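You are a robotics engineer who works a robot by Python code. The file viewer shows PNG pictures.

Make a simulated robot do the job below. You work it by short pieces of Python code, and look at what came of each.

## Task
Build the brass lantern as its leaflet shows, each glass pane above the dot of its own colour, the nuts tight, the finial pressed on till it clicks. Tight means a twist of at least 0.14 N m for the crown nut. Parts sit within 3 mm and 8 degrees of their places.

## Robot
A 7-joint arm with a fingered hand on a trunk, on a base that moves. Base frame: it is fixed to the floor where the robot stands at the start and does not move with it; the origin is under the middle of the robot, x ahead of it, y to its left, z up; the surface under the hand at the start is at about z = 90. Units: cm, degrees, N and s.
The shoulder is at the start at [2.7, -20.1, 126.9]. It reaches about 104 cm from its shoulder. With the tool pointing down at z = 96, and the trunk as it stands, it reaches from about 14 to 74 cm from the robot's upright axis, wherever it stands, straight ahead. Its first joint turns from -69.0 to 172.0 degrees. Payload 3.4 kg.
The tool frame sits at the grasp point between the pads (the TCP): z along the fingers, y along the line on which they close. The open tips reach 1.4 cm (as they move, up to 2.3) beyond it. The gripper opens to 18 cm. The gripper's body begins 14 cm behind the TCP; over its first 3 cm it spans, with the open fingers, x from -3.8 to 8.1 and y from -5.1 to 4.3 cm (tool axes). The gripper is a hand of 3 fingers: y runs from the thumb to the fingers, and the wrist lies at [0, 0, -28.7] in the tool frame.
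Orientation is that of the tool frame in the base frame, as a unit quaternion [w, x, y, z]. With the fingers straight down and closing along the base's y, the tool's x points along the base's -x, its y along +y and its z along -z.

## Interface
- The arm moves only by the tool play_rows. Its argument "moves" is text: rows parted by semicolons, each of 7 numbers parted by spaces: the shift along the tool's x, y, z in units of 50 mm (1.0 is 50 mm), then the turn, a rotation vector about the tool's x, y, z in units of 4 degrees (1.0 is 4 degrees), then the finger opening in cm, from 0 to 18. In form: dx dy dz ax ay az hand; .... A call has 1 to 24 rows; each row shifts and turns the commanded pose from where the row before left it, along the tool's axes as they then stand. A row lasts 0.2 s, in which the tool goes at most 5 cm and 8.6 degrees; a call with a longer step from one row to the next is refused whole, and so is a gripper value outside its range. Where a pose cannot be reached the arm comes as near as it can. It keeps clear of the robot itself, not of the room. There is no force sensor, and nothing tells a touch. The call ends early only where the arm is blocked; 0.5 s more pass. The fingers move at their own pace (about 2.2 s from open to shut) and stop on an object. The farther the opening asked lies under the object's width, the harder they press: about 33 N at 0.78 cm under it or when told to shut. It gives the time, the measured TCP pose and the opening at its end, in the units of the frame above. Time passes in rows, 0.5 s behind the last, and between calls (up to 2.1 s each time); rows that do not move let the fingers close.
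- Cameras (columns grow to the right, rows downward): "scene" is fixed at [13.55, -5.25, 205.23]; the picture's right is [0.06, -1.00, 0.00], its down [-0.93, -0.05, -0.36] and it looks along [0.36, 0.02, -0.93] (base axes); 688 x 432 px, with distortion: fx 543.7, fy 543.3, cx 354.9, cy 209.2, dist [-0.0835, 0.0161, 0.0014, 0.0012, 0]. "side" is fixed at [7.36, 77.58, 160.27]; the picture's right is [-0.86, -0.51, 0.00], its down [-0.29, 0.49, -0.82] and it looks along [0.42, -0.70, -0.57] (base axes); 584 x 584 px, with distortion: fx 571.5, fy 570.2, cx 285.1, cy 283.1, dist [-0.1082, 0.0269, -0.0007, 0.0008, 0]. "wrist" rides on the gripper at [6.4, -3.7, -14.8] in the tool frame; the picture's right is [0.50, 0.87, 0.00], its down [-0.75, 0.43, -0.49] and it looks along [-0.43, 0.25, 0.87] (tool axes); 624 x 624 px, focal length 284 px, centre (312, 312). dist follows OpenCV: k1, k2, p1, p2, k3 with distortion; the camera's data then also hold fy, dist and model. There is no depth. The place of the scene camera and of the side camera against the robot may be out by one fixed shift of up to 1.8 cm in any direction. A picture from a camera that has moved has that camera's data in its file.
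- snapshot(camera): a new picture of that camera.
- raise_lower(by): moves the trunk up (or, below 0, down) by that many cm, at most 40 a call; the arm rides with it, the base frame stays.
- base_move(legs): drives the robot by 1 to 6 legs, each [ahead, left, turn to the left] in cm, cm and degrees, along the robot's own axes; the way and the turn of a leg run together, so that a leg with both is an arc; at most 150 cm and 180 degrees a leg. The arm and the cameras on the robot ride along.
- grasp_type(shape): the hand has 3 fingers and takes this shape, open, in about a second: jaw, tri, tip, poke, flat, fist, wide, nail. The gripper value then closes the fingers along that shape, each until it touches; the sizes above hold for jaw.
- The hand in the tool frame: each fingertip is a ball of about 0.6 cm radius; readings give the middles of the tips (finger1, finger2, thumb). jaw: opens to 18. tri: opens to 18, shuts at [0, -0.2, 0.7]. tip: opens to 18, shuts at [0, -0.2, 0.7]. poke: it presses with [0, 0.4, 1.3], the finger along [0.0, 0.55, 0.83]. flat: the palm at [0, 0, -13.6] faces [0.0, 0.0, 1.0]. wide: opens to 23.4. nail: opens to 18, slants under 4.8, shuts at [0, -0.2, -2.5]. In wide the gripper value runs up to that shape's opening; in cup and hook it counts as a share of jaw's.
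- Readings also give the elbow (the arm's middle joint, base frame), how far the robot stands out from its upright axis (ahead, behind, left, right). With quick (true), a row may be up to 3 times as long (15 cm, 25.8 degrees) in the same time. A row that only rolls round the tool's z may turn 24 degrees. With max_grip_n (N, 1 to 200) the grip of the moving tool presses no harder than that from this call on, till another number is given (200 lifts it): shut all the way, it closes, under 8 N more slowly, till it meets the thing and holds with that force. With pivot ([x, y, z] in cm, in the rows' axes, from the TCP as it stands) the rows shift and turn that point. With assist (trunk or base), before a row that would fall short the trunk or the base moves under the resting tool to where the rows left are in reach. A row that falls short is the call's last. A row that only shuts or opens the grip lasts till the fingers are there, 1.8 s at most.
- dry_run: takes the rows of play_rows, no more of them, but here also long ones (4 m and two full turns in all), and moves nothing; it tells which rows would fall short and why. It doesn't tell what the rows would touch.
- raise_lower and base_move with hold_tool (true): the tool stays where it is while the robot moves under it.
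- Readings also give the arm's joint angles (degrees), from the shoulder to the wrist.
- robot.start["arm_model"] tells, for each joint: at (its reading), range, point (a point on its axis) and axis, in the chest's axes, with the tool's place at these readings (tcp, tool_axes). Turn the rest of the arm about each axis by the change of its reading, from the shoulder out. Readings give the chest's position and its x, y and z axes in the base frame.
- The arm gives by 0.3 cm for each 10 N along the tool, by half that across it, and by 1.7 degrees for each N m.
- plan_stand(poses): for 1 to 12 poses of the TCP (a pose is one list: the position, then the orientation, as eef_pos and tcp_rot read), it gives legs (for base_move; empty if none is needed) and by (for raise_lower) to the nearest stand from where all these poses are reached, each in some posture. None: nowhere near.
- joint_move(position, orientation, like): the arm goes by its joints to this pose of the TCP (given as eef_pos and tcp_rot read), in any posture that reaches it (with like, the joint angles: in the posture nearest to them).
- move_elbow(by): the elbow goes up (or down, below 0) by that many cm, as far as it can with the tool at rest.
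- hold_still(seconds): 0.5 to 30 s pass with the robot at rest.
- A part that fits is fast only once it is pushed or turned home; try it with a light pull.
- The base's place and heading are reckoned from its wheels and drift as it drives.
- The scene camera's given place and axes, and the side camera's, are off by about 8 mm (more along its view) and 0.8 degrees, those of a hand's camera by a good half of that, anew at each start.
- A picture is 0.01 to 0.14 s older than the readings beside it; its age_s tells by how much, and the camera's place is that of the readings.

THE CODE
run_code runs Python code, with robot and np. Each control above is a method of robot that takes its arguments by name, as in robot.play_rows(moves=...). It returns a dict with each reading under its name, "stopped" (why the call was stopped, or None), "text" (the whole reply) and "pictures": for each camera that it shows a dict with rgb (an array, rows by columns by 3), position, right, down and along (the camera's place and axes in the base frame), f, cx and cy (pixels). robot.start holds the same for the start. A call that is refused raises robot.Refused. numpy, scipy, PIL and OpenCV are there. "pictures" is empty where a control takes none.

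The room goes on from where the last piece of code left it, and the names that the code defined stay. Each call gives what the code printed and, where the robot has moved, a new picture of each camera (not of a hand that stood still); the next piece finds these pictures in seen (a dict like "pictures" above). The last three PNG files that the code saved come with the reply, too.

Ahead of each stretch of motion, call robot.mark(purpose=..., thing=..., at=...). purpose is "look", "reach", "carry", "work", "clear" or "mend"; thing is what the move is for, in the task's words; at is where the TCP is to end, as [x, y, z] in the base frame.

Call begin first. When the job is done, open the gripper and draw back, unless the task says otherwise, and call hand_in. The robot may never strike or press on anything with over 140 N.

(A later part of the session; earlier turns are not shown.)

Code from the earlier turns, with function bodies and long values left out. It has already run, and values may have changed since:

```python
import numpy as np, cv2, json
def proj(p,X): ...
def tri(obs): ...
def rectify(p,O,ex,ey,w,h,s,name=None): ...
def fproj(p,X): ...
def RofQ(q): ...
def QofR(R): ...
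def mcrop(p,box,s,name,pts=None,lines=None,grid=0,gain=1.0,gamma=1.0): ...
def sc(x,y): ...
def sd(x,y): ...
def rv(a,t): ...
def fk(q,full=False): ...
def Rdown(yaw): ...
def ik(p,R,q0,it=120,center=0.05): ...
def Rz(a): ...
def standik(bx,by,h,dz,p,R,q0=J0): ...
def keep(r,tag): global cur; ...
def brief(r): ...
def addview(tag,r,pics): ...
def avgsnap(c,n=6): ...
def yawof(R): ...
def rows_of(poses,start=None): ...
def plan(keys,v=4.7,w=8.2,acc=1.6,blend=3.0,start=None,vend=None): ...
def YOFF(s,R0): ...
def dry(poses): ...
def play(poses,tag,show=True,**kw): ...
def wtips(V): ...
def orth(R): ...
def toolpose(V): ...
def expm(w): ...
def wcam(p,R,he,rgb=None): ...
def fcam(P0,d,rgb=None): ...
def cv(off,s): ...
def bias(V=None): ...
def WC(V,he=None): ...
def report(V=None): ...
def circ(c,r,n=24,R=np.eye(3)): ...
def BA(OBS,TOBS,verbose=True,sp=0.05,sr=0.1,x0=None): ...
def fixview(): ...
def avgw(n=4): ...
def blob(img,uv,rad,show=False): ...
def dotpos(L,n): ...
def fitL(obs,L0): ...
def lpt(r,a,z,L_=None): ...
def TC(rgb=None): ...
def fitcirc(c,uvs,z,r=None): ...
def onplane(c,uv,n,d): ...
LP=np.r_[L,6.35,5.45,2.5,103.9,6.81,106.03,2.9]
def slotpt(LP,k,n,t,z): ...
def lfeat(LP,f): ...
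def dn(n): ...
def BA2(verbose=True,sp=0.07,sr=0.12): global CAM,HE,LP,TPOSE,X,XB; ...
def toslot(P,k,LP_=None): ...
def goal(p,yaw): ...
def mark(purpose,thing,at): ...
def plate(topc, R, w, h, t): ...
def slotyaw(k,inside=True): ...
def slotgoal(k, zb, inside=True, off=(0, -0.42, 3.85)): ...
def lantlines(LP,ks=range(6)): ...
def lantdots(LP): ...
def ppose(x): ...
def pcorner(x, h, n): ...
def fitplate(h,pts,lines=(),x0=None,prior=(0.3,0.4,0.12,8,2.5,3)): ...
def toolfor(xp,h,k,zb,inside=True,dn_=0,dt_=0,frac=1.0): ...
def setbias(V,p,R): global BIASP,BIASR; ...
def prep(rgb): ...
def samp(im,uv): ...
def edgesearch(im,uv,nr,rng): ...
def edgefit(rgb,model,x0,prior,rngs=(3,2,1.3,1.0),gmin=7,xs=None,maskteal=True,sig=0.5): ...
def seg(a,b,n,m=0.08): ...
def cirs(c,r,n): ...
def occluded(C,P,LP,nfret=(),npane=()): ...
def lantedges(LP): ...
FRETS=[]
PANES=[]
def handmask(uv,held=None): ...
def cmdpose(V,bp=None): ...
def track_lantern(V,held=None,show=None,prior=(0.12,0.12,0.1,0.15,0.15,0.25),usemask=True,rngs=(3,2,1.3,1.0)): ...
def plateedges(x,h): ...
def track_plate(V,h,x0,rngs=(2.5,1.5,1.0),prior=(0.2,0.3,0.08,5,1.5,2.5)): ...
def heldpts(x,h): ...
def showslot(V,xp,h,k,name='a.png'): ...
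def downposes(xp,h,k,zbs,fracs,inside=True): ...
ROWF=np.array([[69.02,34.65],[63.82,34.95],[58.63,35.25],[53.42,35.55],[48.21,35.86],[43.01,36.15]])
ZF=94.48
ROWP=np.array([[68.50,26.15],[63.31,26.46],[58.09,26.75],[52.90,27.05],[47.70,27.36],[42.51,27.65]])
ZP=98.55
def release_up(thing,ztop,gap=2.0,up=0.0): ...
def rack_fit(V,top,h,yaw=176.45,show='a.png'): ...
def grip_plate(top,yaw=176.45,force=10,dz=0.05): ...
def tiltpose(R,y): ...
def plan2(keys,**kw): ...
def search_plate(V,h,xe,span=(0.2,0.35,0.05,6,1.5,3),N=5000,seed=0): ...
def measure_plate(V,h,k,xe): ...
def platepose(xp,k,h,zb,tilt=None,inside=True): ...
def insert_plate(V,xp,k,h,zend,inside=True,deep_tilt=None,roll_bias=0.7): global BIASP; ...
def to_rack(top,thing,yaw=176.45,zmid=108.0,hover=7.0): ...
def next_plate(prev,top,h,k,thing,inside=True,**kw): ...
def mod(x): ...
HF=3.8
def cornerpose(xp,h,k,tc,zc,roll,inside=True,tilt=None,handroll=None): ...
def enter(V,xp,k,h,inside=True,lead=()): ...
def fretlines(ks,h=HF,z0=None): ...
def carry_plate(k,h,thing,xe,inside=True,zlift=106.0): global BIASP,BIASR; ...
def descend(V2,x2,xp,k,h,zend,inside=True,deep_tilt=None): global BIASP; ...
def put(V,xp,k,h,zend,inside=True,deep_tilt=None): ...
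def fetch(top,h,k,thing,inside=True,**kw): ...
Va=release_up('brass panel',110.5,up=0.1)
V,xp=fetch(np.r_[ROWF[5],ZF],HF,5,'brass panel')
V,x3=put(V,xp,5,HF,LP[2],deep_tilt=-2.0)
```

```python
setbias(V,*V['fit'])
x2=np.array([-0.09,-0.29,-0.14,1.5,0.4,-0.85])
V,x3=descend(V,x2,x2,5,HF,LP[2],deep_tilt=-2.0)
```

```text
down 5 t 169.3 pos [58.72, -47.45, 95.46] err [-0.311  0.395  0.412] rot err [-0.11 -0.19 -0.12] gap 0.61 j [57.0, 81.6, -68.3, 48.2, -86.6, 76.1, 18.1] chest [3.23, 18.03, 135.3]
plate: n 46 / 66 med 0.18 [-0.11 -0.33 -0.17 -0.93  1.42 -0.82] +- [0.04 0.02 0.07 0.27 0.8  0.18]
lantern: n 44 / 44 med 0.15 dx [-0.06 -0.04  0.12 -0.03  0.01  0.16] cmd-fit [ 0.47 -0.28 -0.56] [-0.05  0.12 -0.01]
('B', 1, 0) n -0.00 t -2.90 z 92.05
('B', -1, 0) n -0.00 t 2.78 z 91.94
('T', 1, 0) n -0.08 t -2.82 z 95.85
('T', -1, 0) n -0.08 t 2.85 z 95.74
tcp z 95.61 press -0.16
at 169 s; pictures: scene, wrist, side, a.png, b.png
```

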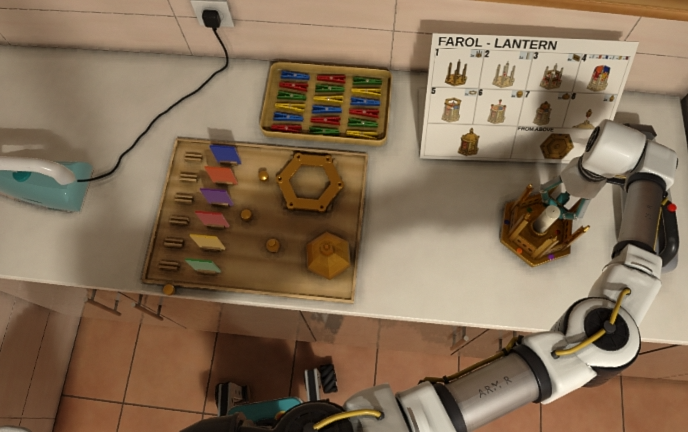

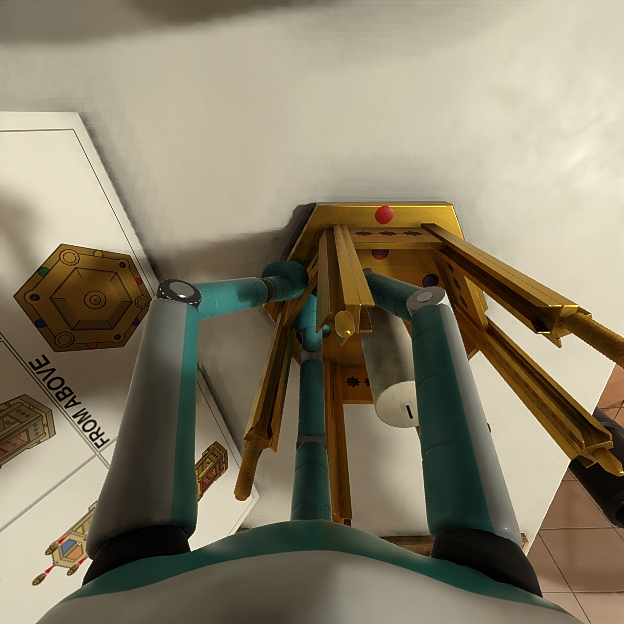

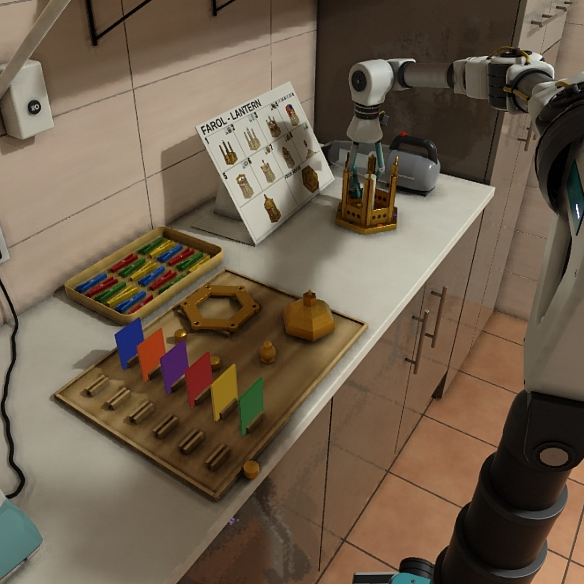

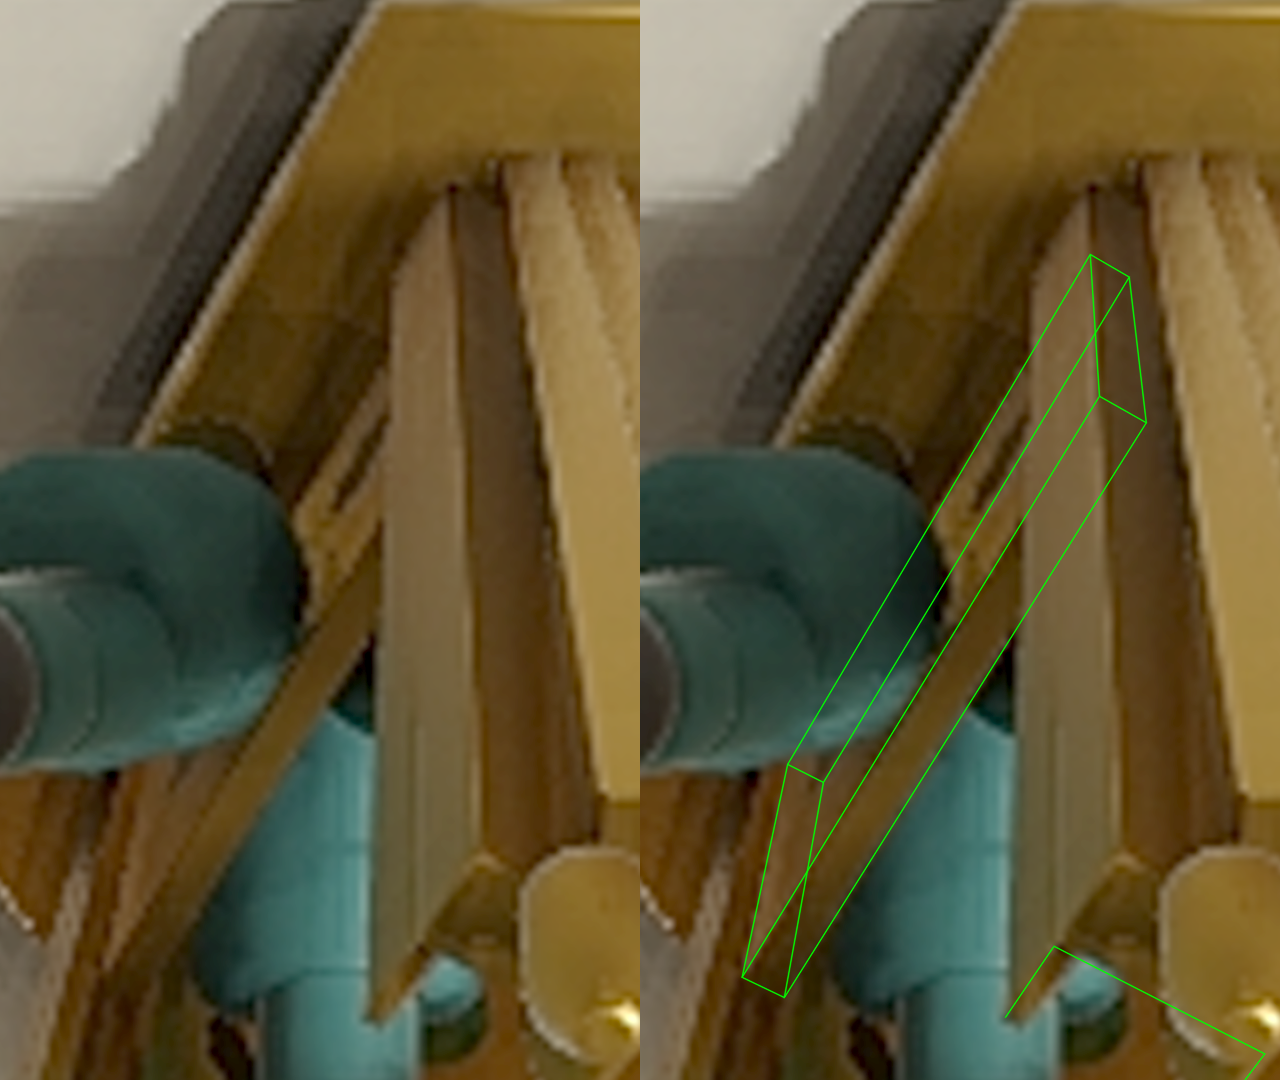

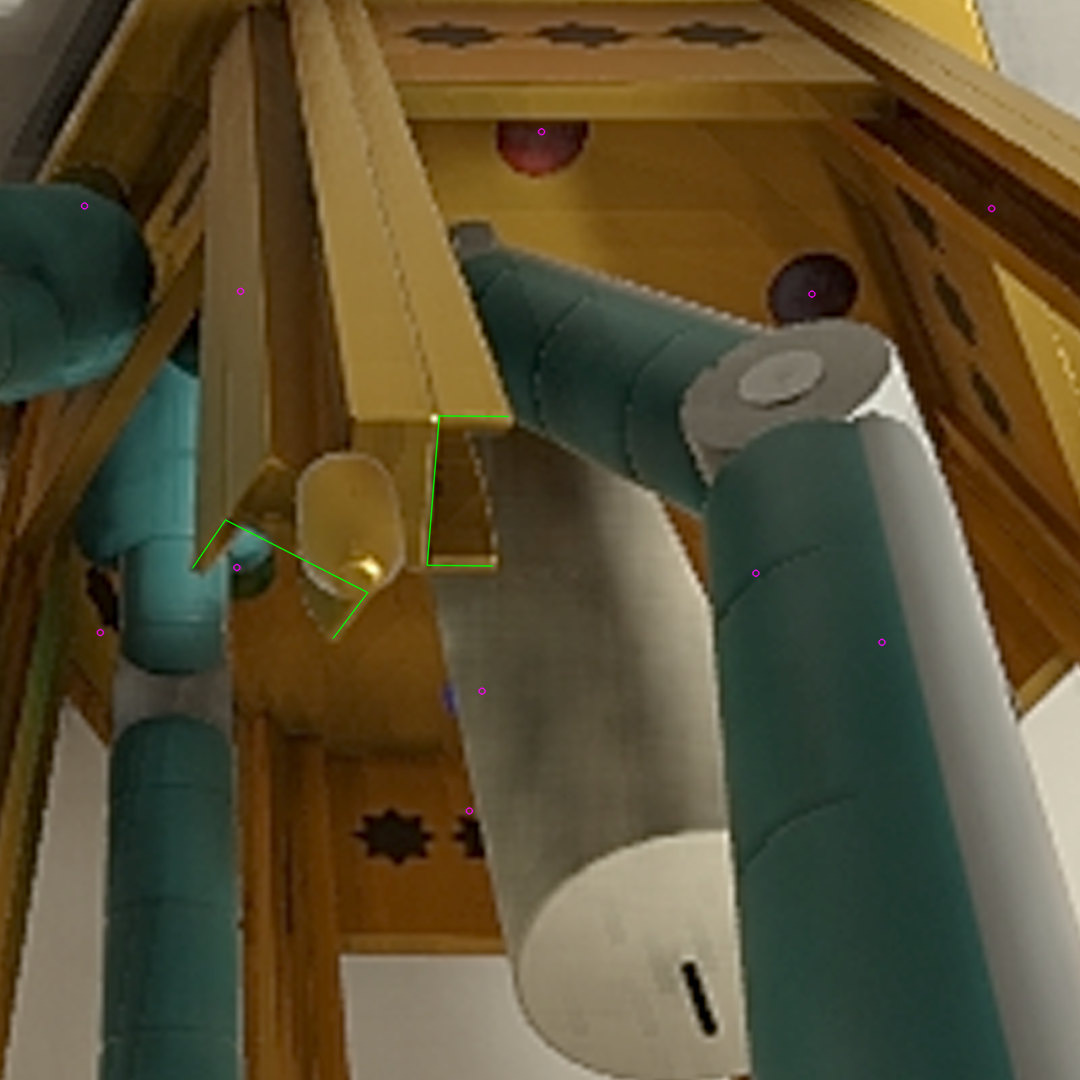

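```python
FRETS.append(5)
Va=release_up('brass panel',110.5,up=0.1);Va['wrist']['rgb']=avgw(2);track_lantern(Va)
BL_=np.array([0.42,-0.27,-0.36]);BT=np.array([0.32,-0.28,-0.25])
HP=7.95
XEXP=np.array([-0.03,-0.22,-0.08,0.3,0.5,-0.2])
_sp=search_plate
def measure_plate(V,h,k,xe):
    x=search_plate(V,h,xe,span=(0.25,0.3,0.05,5,1.5,3),N=8000);c=TC()
    def model(x):
        A,B=plateedges(x,h);return fproj(c,A),fproj(c,B)
    xp,inf=edgefit(V['wrist']['rgb'],model,xe,np.array((0.2,0.3,0.05,6,1.2,3)),rngs=(1.3,1.0,1.0),gmin=4,sig=0.4,xs=x)
    print('plate: n',inf['n'],'/',inf['of'],'med %.2f'%inf['med'],xp.round(2),'+-',inf['sd'].round(2))
    track_lantern(V,heldpts(xp,h));showslot(V,xp,h,k);return xp
V,xp=fetch(np.r_[ROWP[0],ZP],HP,1,'blue glass pane')
```

```text
clear brass panel t 172.3 pos [58.62, -47.48, 110.52] err [-0.411  0.365  0.4  ] rot err [-0.15 -0.09 -0.13] gap 1.97 j [72.8, 83.6, -59.6, 51.3, -100.5, 96.7, 19.0] chest [3.28, 17.99, 135.29]
lantern: n 97 / 105 med 0.16 dx [-0.02  0.02  0.07  0.01  0.03  0.06] cmd-fit [ 0.42 -0.31 -0.42] [-0.08  0.04  0.03]
18 rows; dry: every row is in reach
fingertips at the last pose, as now bent (base frame): [[67.4, 24.7, 104.7], [67.5, 27.7, 104.8], [69.9, 26.0, 104.7]]
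pre blue glass pane t 176.3 pos [68.33, 26.25, 105.42] err [-0.131  0.358  0.12 ] rot err [-0.39  0.42 -0.16] gap 3.11 j [79.9, 18.3, -69.2, 58.0, -108.1, 99.7, 51.7] chest [3.33, 18.65, 135.33]
rack: n 40 med 0.07 shift (tool) [ 0.03 -0.01  0.    0.    0.   -0.02]
[68.51  26.115 98.547]
grip t 179.2 pos [68.07, 26.12, 98.62] err [-0.396  0.245  0.271] rot err [-0.24  0.25 -0.33] gap 0.31 j [74.9, 18.2, -71.1, 56.9, -110.1, 93.7, 51.0] chest [3.33, 18.61, 135.33]
tips [[0.43, 0.31, 0.81], [-0.37, 0.37, 0.65], [0.01, -0.82, 0.71]]
21 rows; dry: every row is in reach
fingertips at the last pose, as now bent (base frame): [[55.5, -38.8, 112.0], [54.6, -38.6, 112.0], [55.2, -37.5, 112.0]]
over slot 1 t 183.9 pos [54.97, -38.45, 112.68] err [-0.408  0.137  0.234] rot err [-0.2   0.04 -0.12] gap 0.43 j [76.4, 93.1, -66.7, 77.7, -92.6, 95.8, -83.7] chest [3.22, 18.04, 135.22]
search 0.89 [ 0.16 -0.29 -0.12  0.37 -0.72 -0.23]
plate: n 82 / 93 med 0.12 [ 0.13 -0.32 -0.07  0.4  -1.37 -0.01] +- [0.01 0.01 0.04 0.09 0.14 0.14]
lantern: n 95 / 95 med 0.17 dx [-0.   -0.    0.    0.01 -0.    0.04] cmd-fit [ 0.47 -0.23 -0.3 ] [ 0.29 -0.08 -0.02]
('B', 1, 0) n 0.02 t -2.76 z 104.98
('B', -1, 0) n 0.04 t 2.92 z 104.77
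('T', 1, 0) n 0.05 t -2.47 z 112.93
('T', -1, 0) n 0.06 t 3.21 z 112.72
at 184 s; pictures: scene, wrist, side, c.png, a.png, b.png
```

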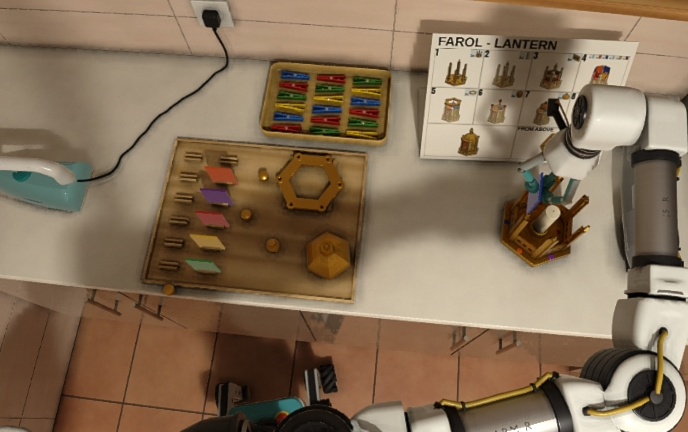

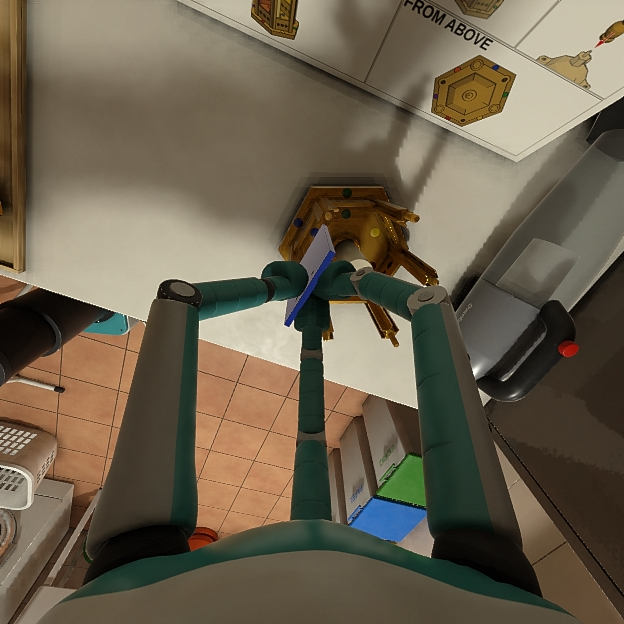

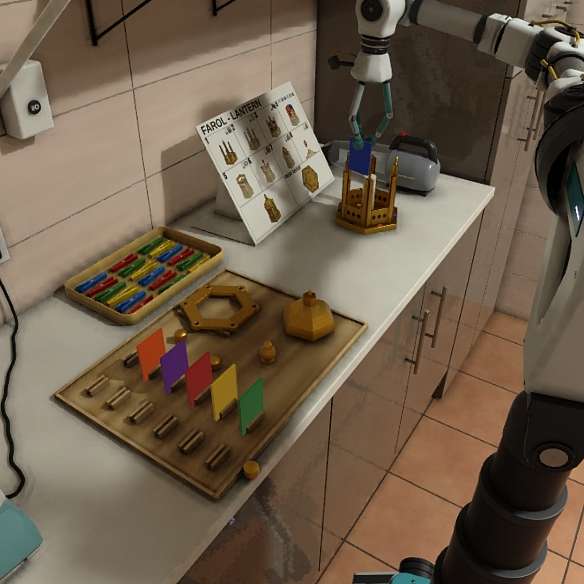

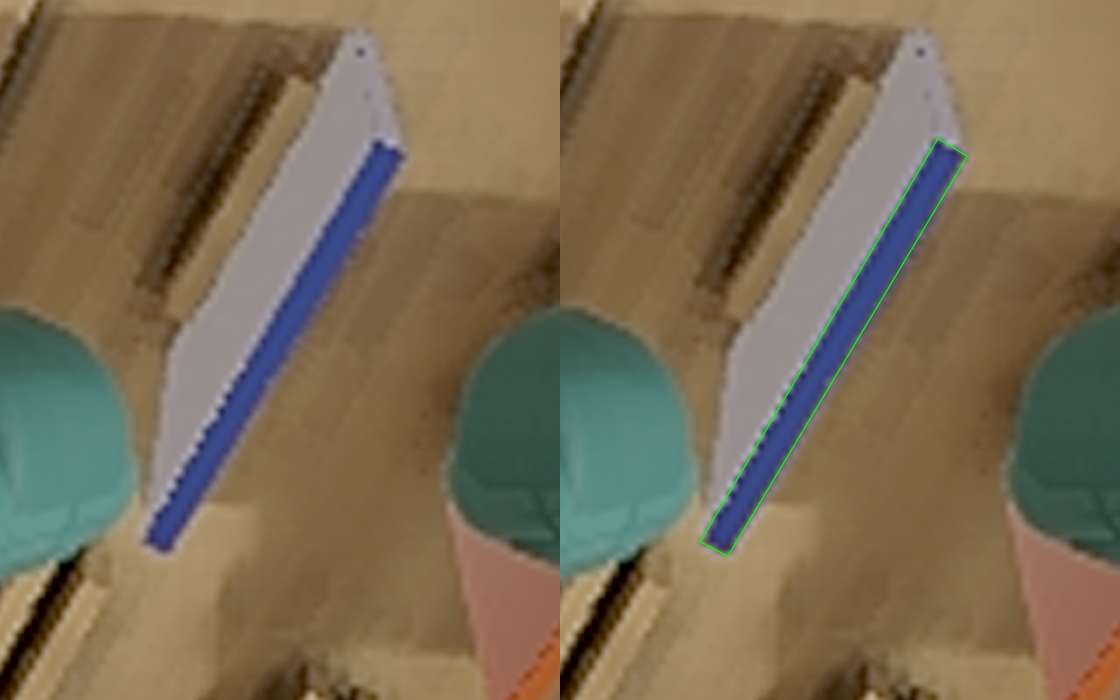

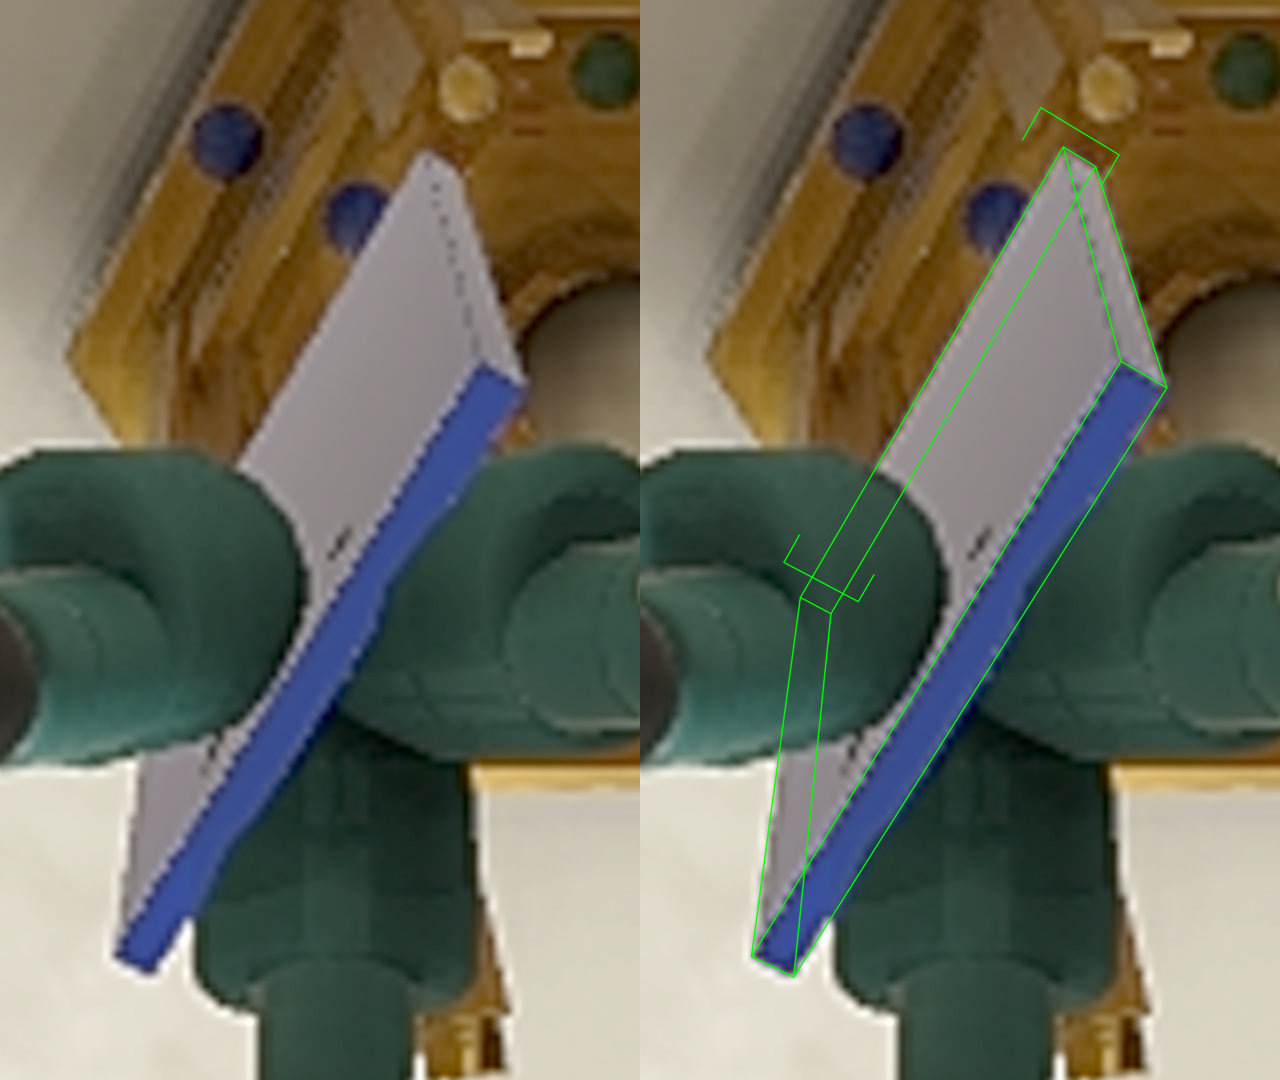

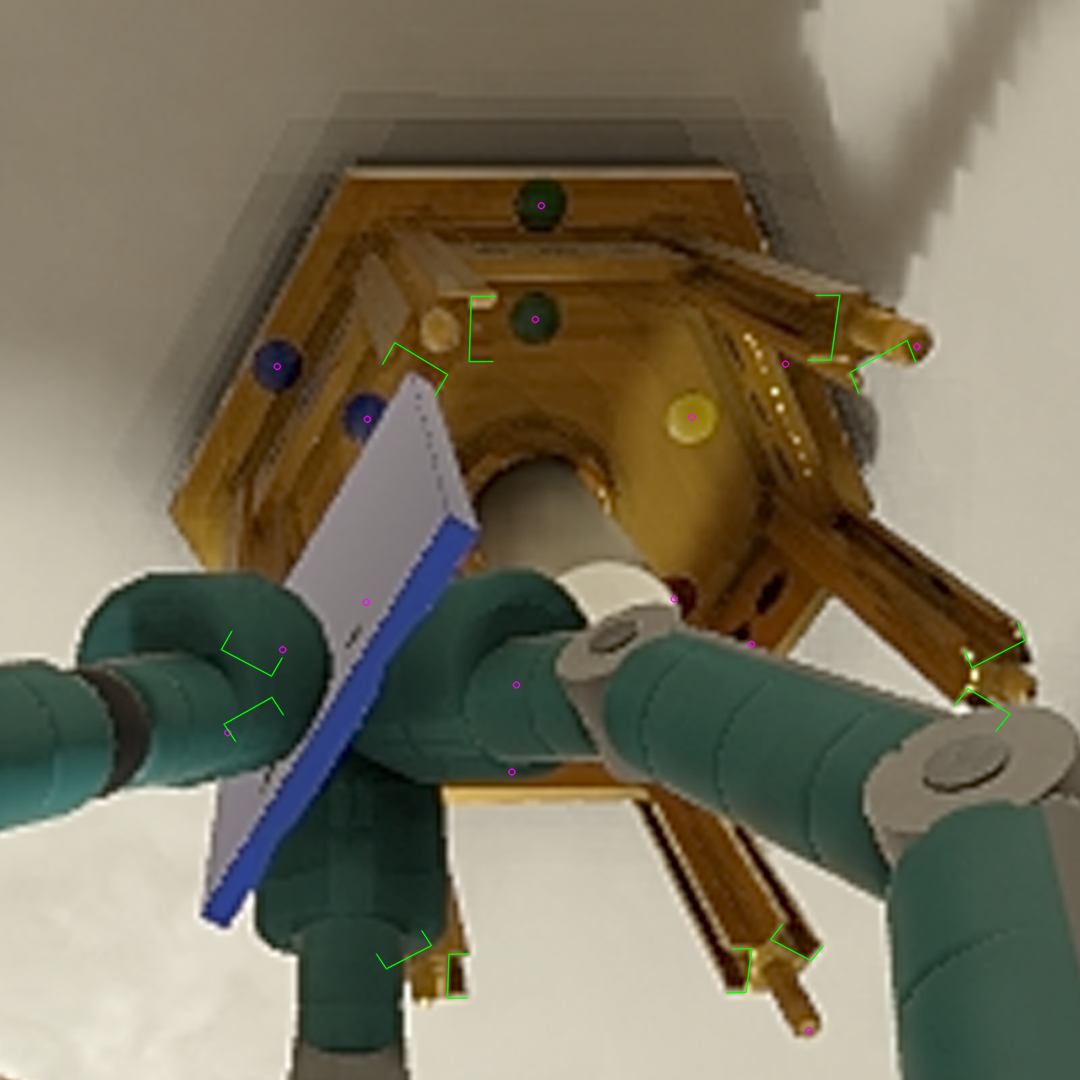

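```python
V,x3=put(V,xp,1,HP,LP[2]+HF)
print(x3)
```

```text
enter 1 t 186.7 pos [55.44, -38.57, 109.95] err [-0.293  0.137  0.272] rot err [-0.01  0.01 -0.16] gap 0.42 j [74.2, 91.3, -68.3, 74.8, -91.8, 94.1, -84.7] chest [3.26, 18.06, 135.22]
plate: n 83 / 93 med 0.16 [ 0.12 -0.27 -0.07  0.36 -1.23  0.02] +- [0.02 0.01 0.04 0.09 0.17 0.14]
lantern: n 83 / 84 med 0.14 dx [ 0.05  0.06 -0.06  0.05 -0.01  0.18] cmd-fit [ 0.37 -0.31 -0.26] [ 0.11 -0.13  0.09]
entry ok 0.04
('B', 1, 0) n 0.06 t -2.93 z 102.06
('B', -1, 0) n 0.07 t 2.75 z 102.06
('T', 1, 0) n 0.04 t -2.92 z 110.01
('T', -1, 0) n 0.05 t 2.76 z 110.01
down 1 t 188.9 pos [55.36, -38.39, 103.49] err [-0.349  0.336  0.346] rot err [-0.05 -0.17 -0.29] gap 0.42 j [68.3, 91.6, -72.7, 75.0, -88.9, 84.1, -84.6] chest [3.09, 18.07, 135.34]
plate: n 70 / 93 med 0.17 [ 0.14 -0.23  0.02  0.53 -1.73 -0.43] +- [0.02 0.01 0.07 0.1  0.19 0.16]
lantern: n 88 / 88 med 0.18 dx [0.01 0.03 0.06 0.01 0.01 0.06] cmd-fit [ 0.42 -0.33 -0.5 ] [0.13 0.12 0.22]
('B', 1, 0) n 0.05 t -2.84 z 95.67
('B', -1, 0) n 0.03 t 2.84 z 95.69
('T', 1, 0) n -0.00 t -2.87 z 103.62
('T', -1, 0) n -0.02 t 2.81 z 103.64
tcp z 103.64 press -0.16
[ 0.142 -0.231  0.016  0.531 -1.734 -0.428]
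at 189 s; pictures: scene, wrist, side, a.png, b.png
```

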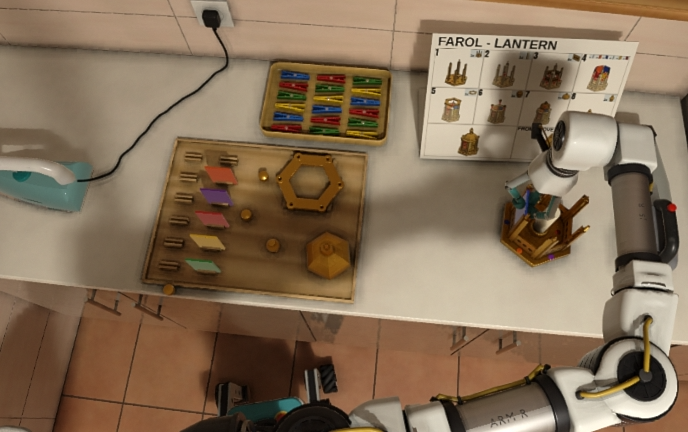

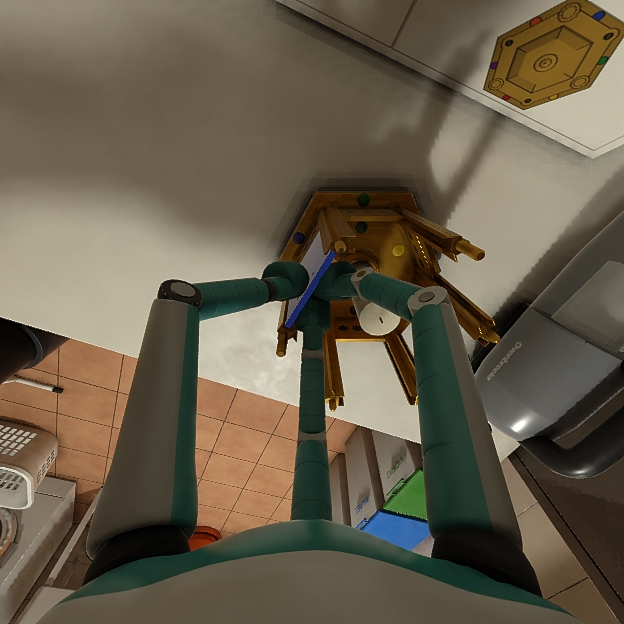

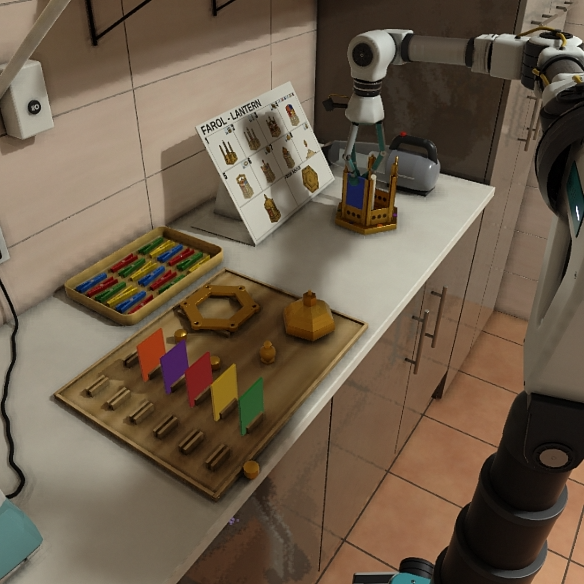

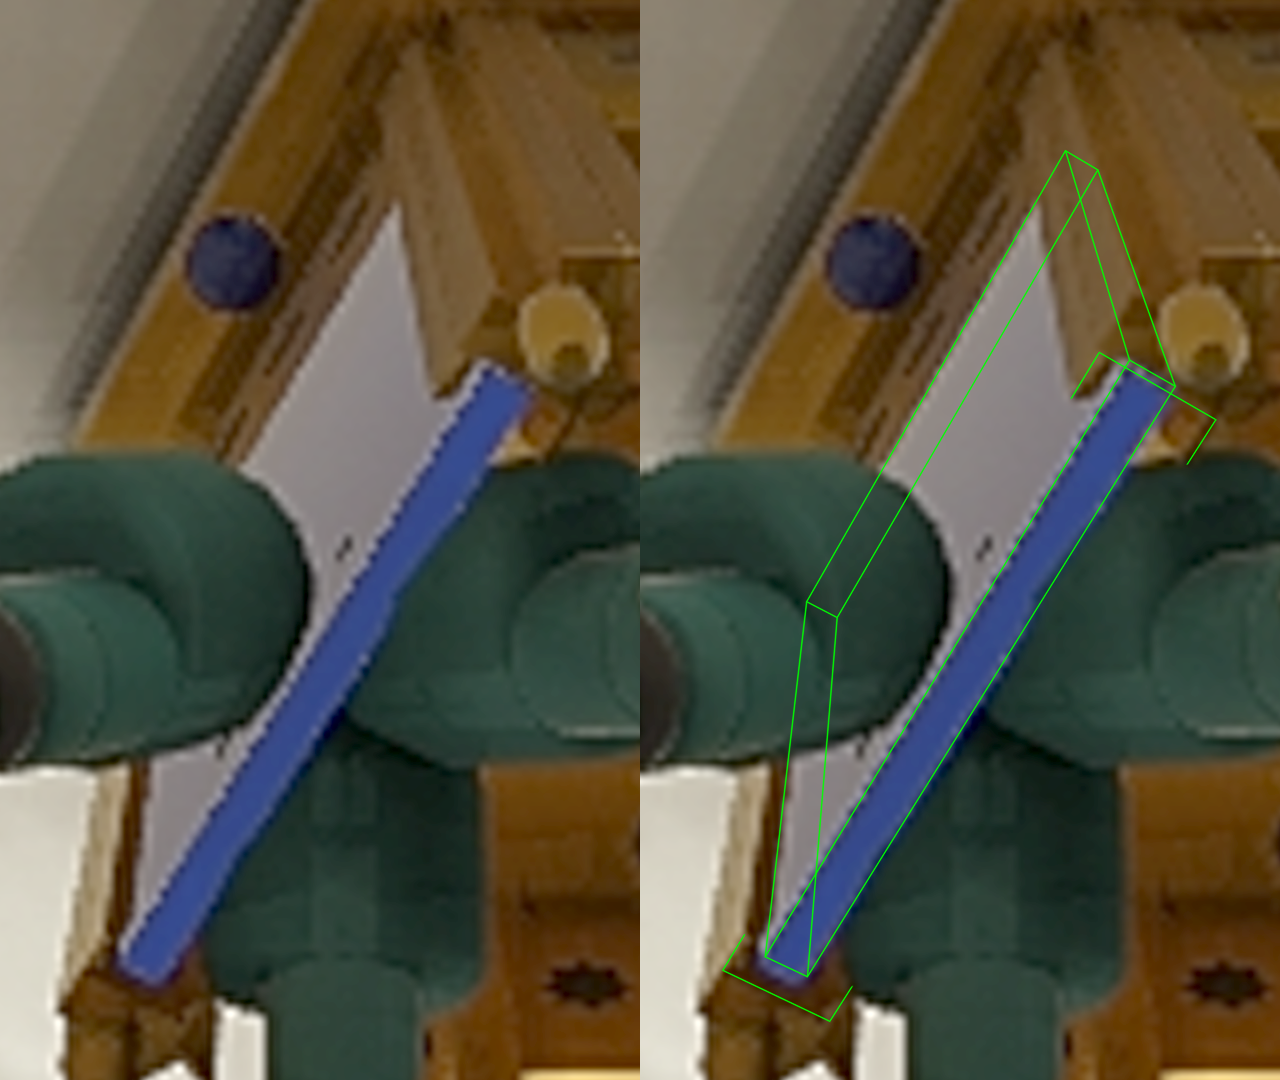

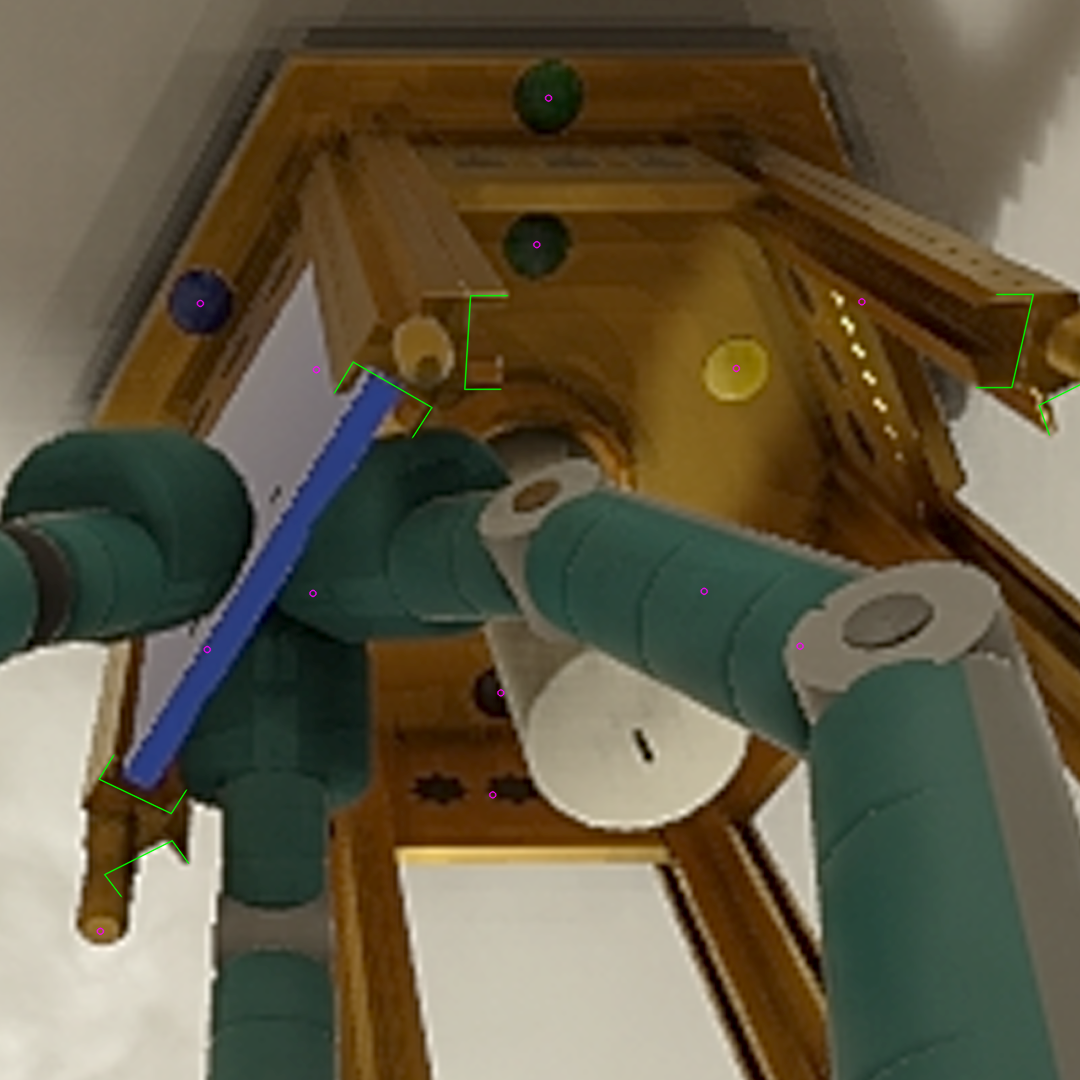

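```python
PANES.append(1)
Va=release_up('blue glass pane',110.5,up=0.1)
V,xp=fetch(np.r_[ROWP[1],ZP],HP,2,'orange glass pane',False)
print(xp)
```

```text
clear blue glass pane t 191.8 pos [55.37, -38.39, 110.22] err [-0.339  0.336  0.08 ] rot err [-0.04 -0.06 -0.29] gap 2.24 j [72.4, 91.4, -65.9, 74.8, -91.9, 94.5, -84.8] chest [3.13, 18.04, 135.33]
16 rows; dry: every row is in reach
fingertips at the last pose, as now bent (base frame): [[62.2, 25.0, 104.8], [62.4, 28.0, 104.8], [64.8, 26.4, 104.8]]
pre orange glass pane t 195.9 pos [63.14, 26.58, 105.47] err [-0.131  0.378  0.17 ] rot err [ 0.16 -0.   -0.  ] gap 3.33 j [80.3, 22.7, -73.7, 71.2, -103.0, 98.5, 61.3] chest [3.47, 18.56, 135.24]
rack: n 35 med 0.13 shift (tool) [ 0.    0.03 -0.   -0.    0.    0.1 ]
[63.281 26.459 98.551]
grip t 199.0 pos [63.03, 26.41, 98.51] err [-0.226  0.208  0.16 ] rot err [ 0.16 -0.   -0.  ] gap 0.42 j [75.3, 22.8, -75.9, 70.1, -105.9, 92.7, 60.3] chest [3.48, 18.54, 135.24]
tips [[0.54, 0.42, 0.67], [-0.39, 0.31, 0.68], [-0.01, -0.82, 0.68]]
21 rows; dry: every row is in reach
fingertips at the last pose, as now bent (base frame): [[49.5, -39.8, 112.0], [50.2, -39.2, 112.0], [50.7, -40.2, 112.0]]
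over slot 2 t 203.8 pos [50.22, -39.73, 112.81] err [-0.239  0.239  0.364] rot err [-0.21  0.06 -0.18] gap 0.47 j [71.3, 96.4, -63.1, 80.2, -92.7, 100.5, 35.9] chest [3.24, 17.93, 135.18]
search 0.88 [ 0.07 -0.25 -0.04  0.71  0.4   0.44]
plate: n 83 / 93 med 0.12 [ 0.06 -0.28 -0.07 -0.05 -0.84  0.01] +- [0.01 0.01 0.04 0.09 0.15 0.14]
lantern: n 187 / 187 med 0.15 dx [-0.09 -0.03  0.12 -0.04  0.02  0.09] cmd-fit [ 0.43 -0.27 -0.47] [0.2  0.03 0.12]
('B', 1, 0) n -0.00 t 2.83 z 105.19
('B', -1, 0) n -0.04 t -2.84 z 104.91
('T', 1, 0) n -0.03 t 2.44 z 113.13
('T', -1, 0) n -0.06 t -3.23 z 112.85
[ 0.061 -0.276 -0.067 -0.049 -0.836  0.009]
at 204 s; pictures: scene, wrist, side, c.png, a.png, b.png
```

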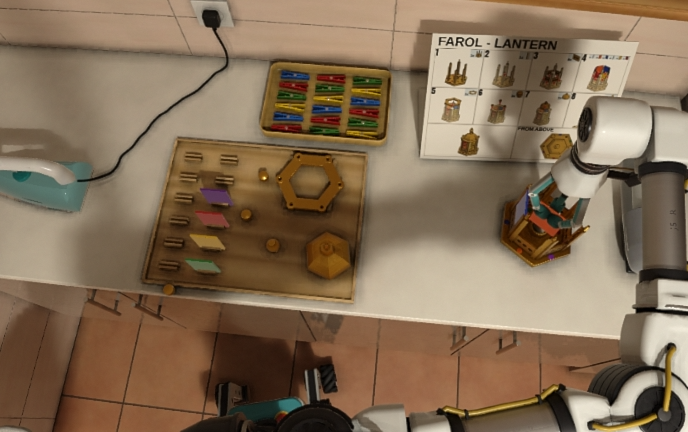

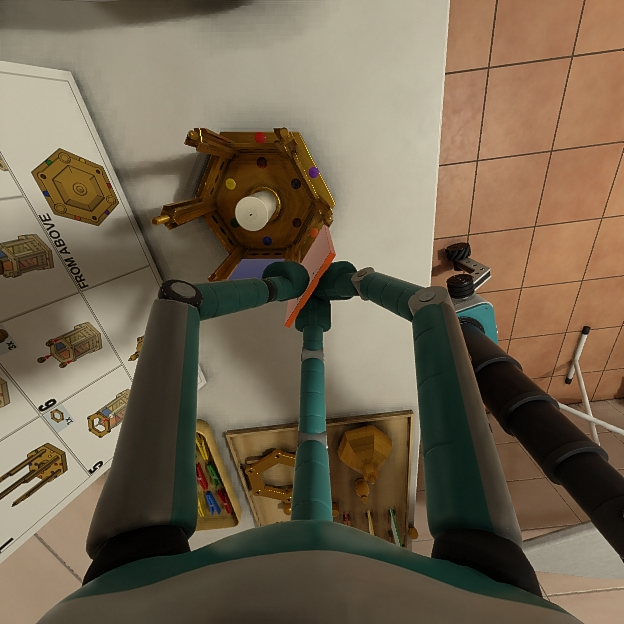

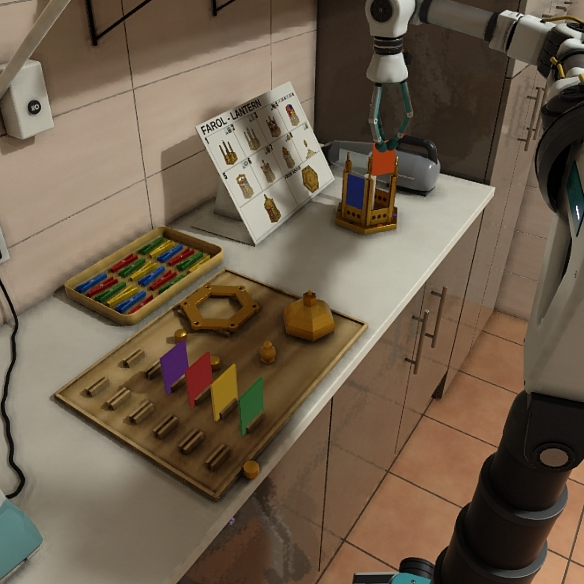

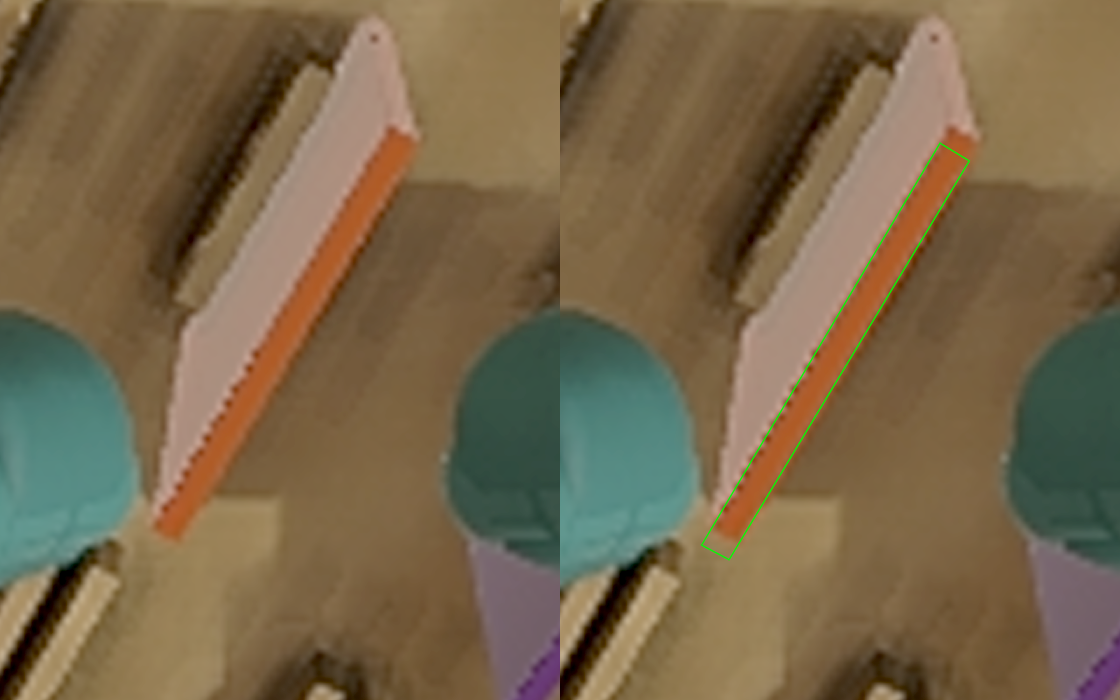

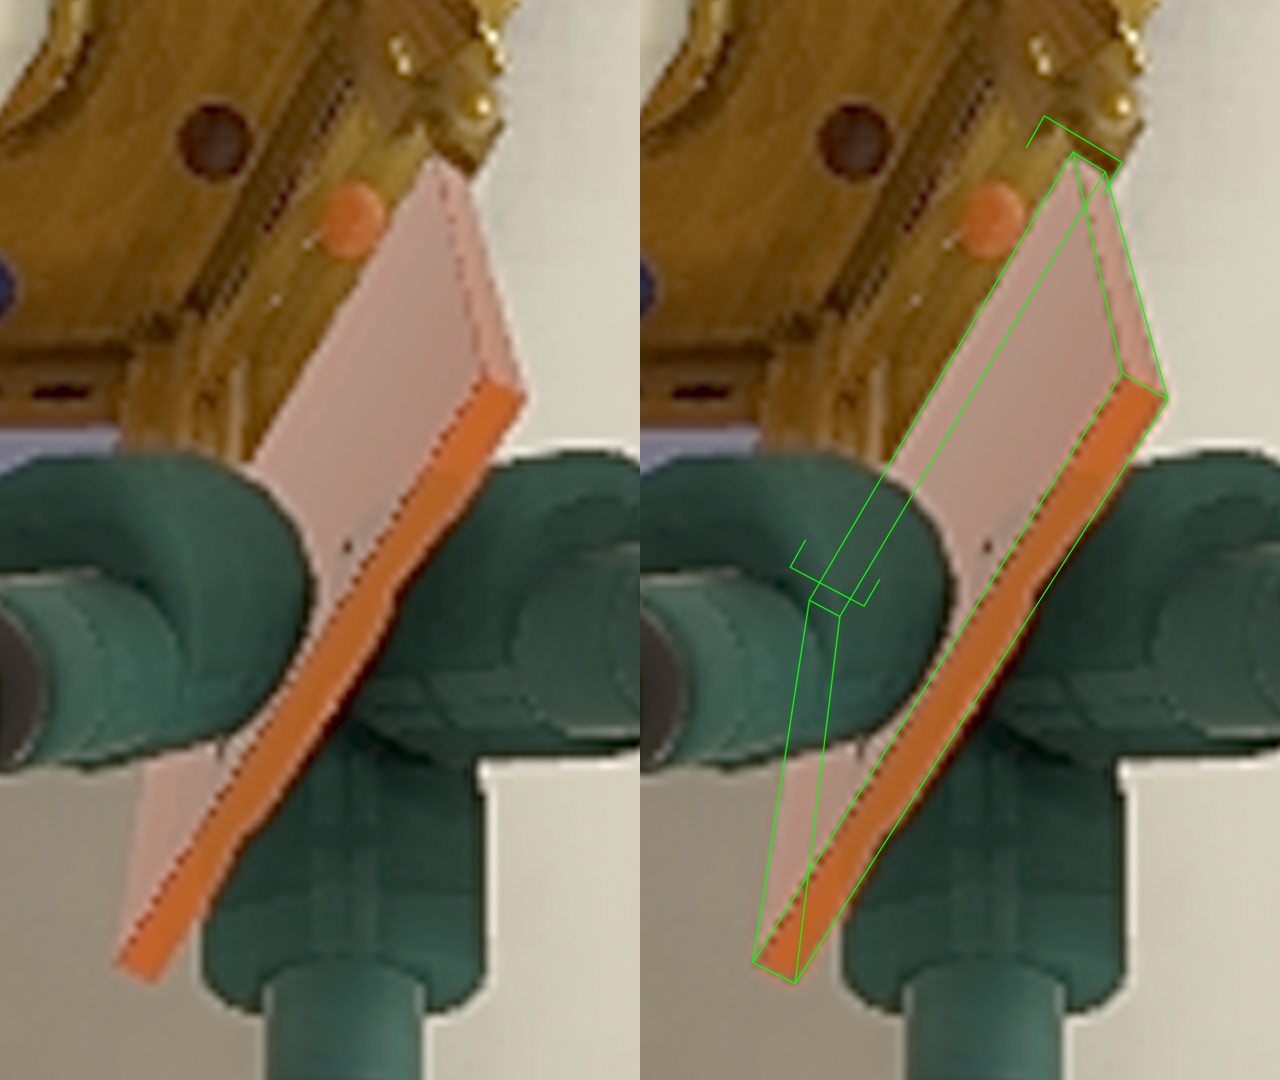

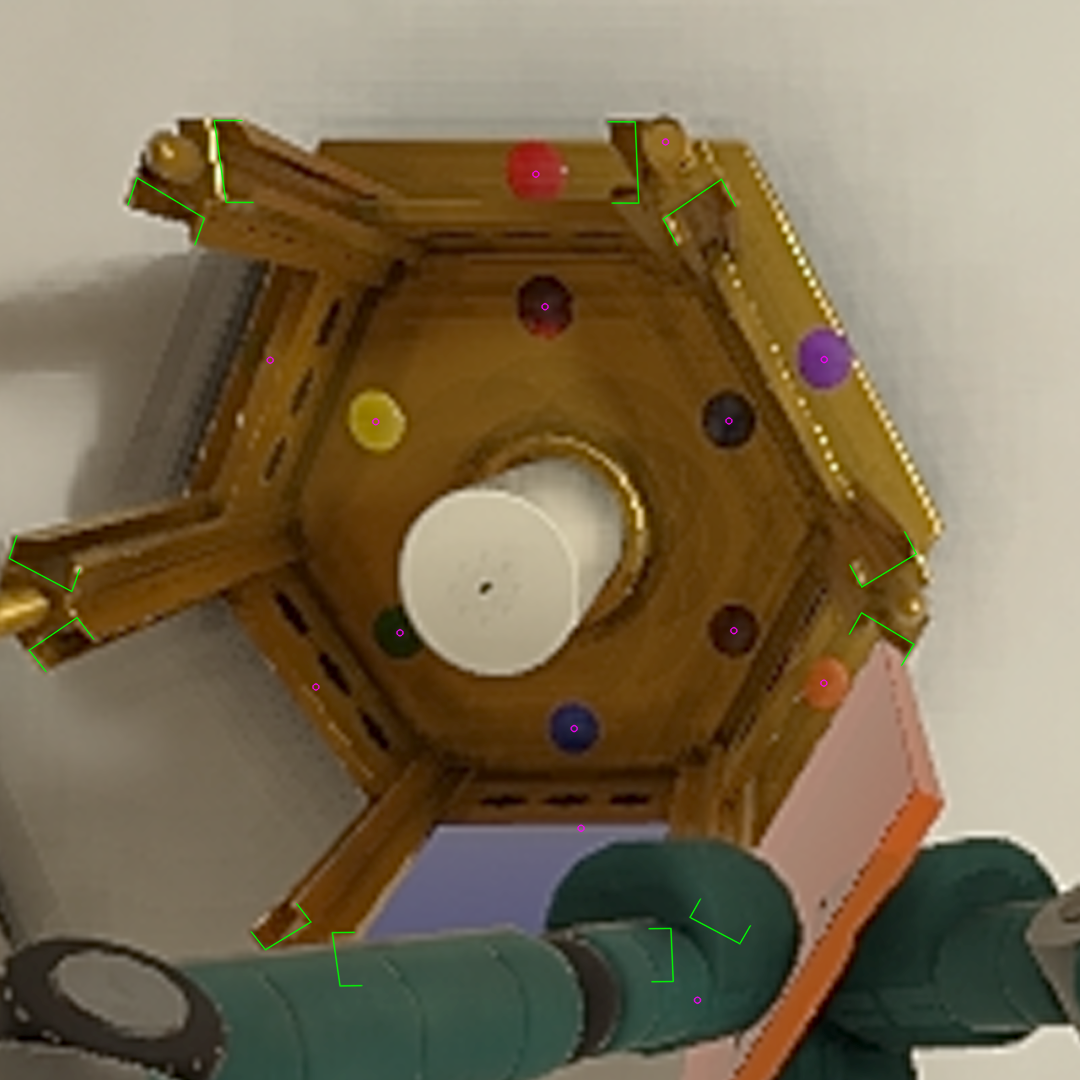

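```python
V,x3=put(V,xp,2,HP,LP[2]+HF,False)
print(x3)
```

```text
enter 2 t 206.8 pos [49.94, -40.03, 109.8] err [-0.232  0.21   0.292] rot err [-0.28  0.26 -0.06] gap 0.47 j [75.1, 98.5, -72.2, 80.7, -89.4, 93.6, 34.1] chest [3.02, 18.04, 135.44]
plate: n 81 / 93 med 0.14 [ 0.07 -0.28 -0.08 -0.04 -0.89 -0.02] +- [0.02 0.01 0.04 0.09 0.2  0.14]
lantern: n 176 / 176 med 0.18 dx [-0.01 -0.06  0.08 -0.04  0.02  0.13] cmd-fit [ 0.42 -0.21 -0.34] [ 0.24 -0.17 -0.  ]
entry ok 0.14
('B', 1, 0) n -0.04 t 2.90 z 101.97
('B', -1, 0) n -0.02 t -2.78 z 101.96
('T', 1, 0) n -0.05 t 2.89 z 109.92
('T', -1, 0) n -0.04 t -2.79 z 109.91
down 2 t 209.4 pos [49.82, -39.95, 103.46] err [-0.337  0.271  0.491] rot err [-0.22 -0.12 -0.2 ] gap 0.46 j [70.4, 98.4, -77.9, 80.7, -87.1, 83.3, 34.2] chest [2.88, 18.16, 135.44]
plate: n 76 / 93 med 0.19 [ 0.05 -0.25 -0.09  0.07 -1.5  -0.31] +- [0.02 0.01 0.05 0.1  0.32 0.15]
lantern: n 146 / 146 med 0.12 dx [ 0.   -0.09  0.14 -0.04 -0.06  0.15] cmd-fit [ 0.42 -0.23 -0.64] [ 0.15  0.06 -0.01]
('B', 1, 0) n -0.02 t 2.76 z 95.71
('B', -1, 0) n 0.03 t -2.92 z 95.78
('T', 1, 0) n -0.00 t 2.85 z 103.66
('T', -1, 0) n 0.04 t -2.83 z 103.73
tcp z 103.6 press -0.12
[ 0.05  -0.246 -0.091  0.07  -1.497 -0.31 ]
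at 209 s; pictures: scene, wrist, side, a.png, b.png
```

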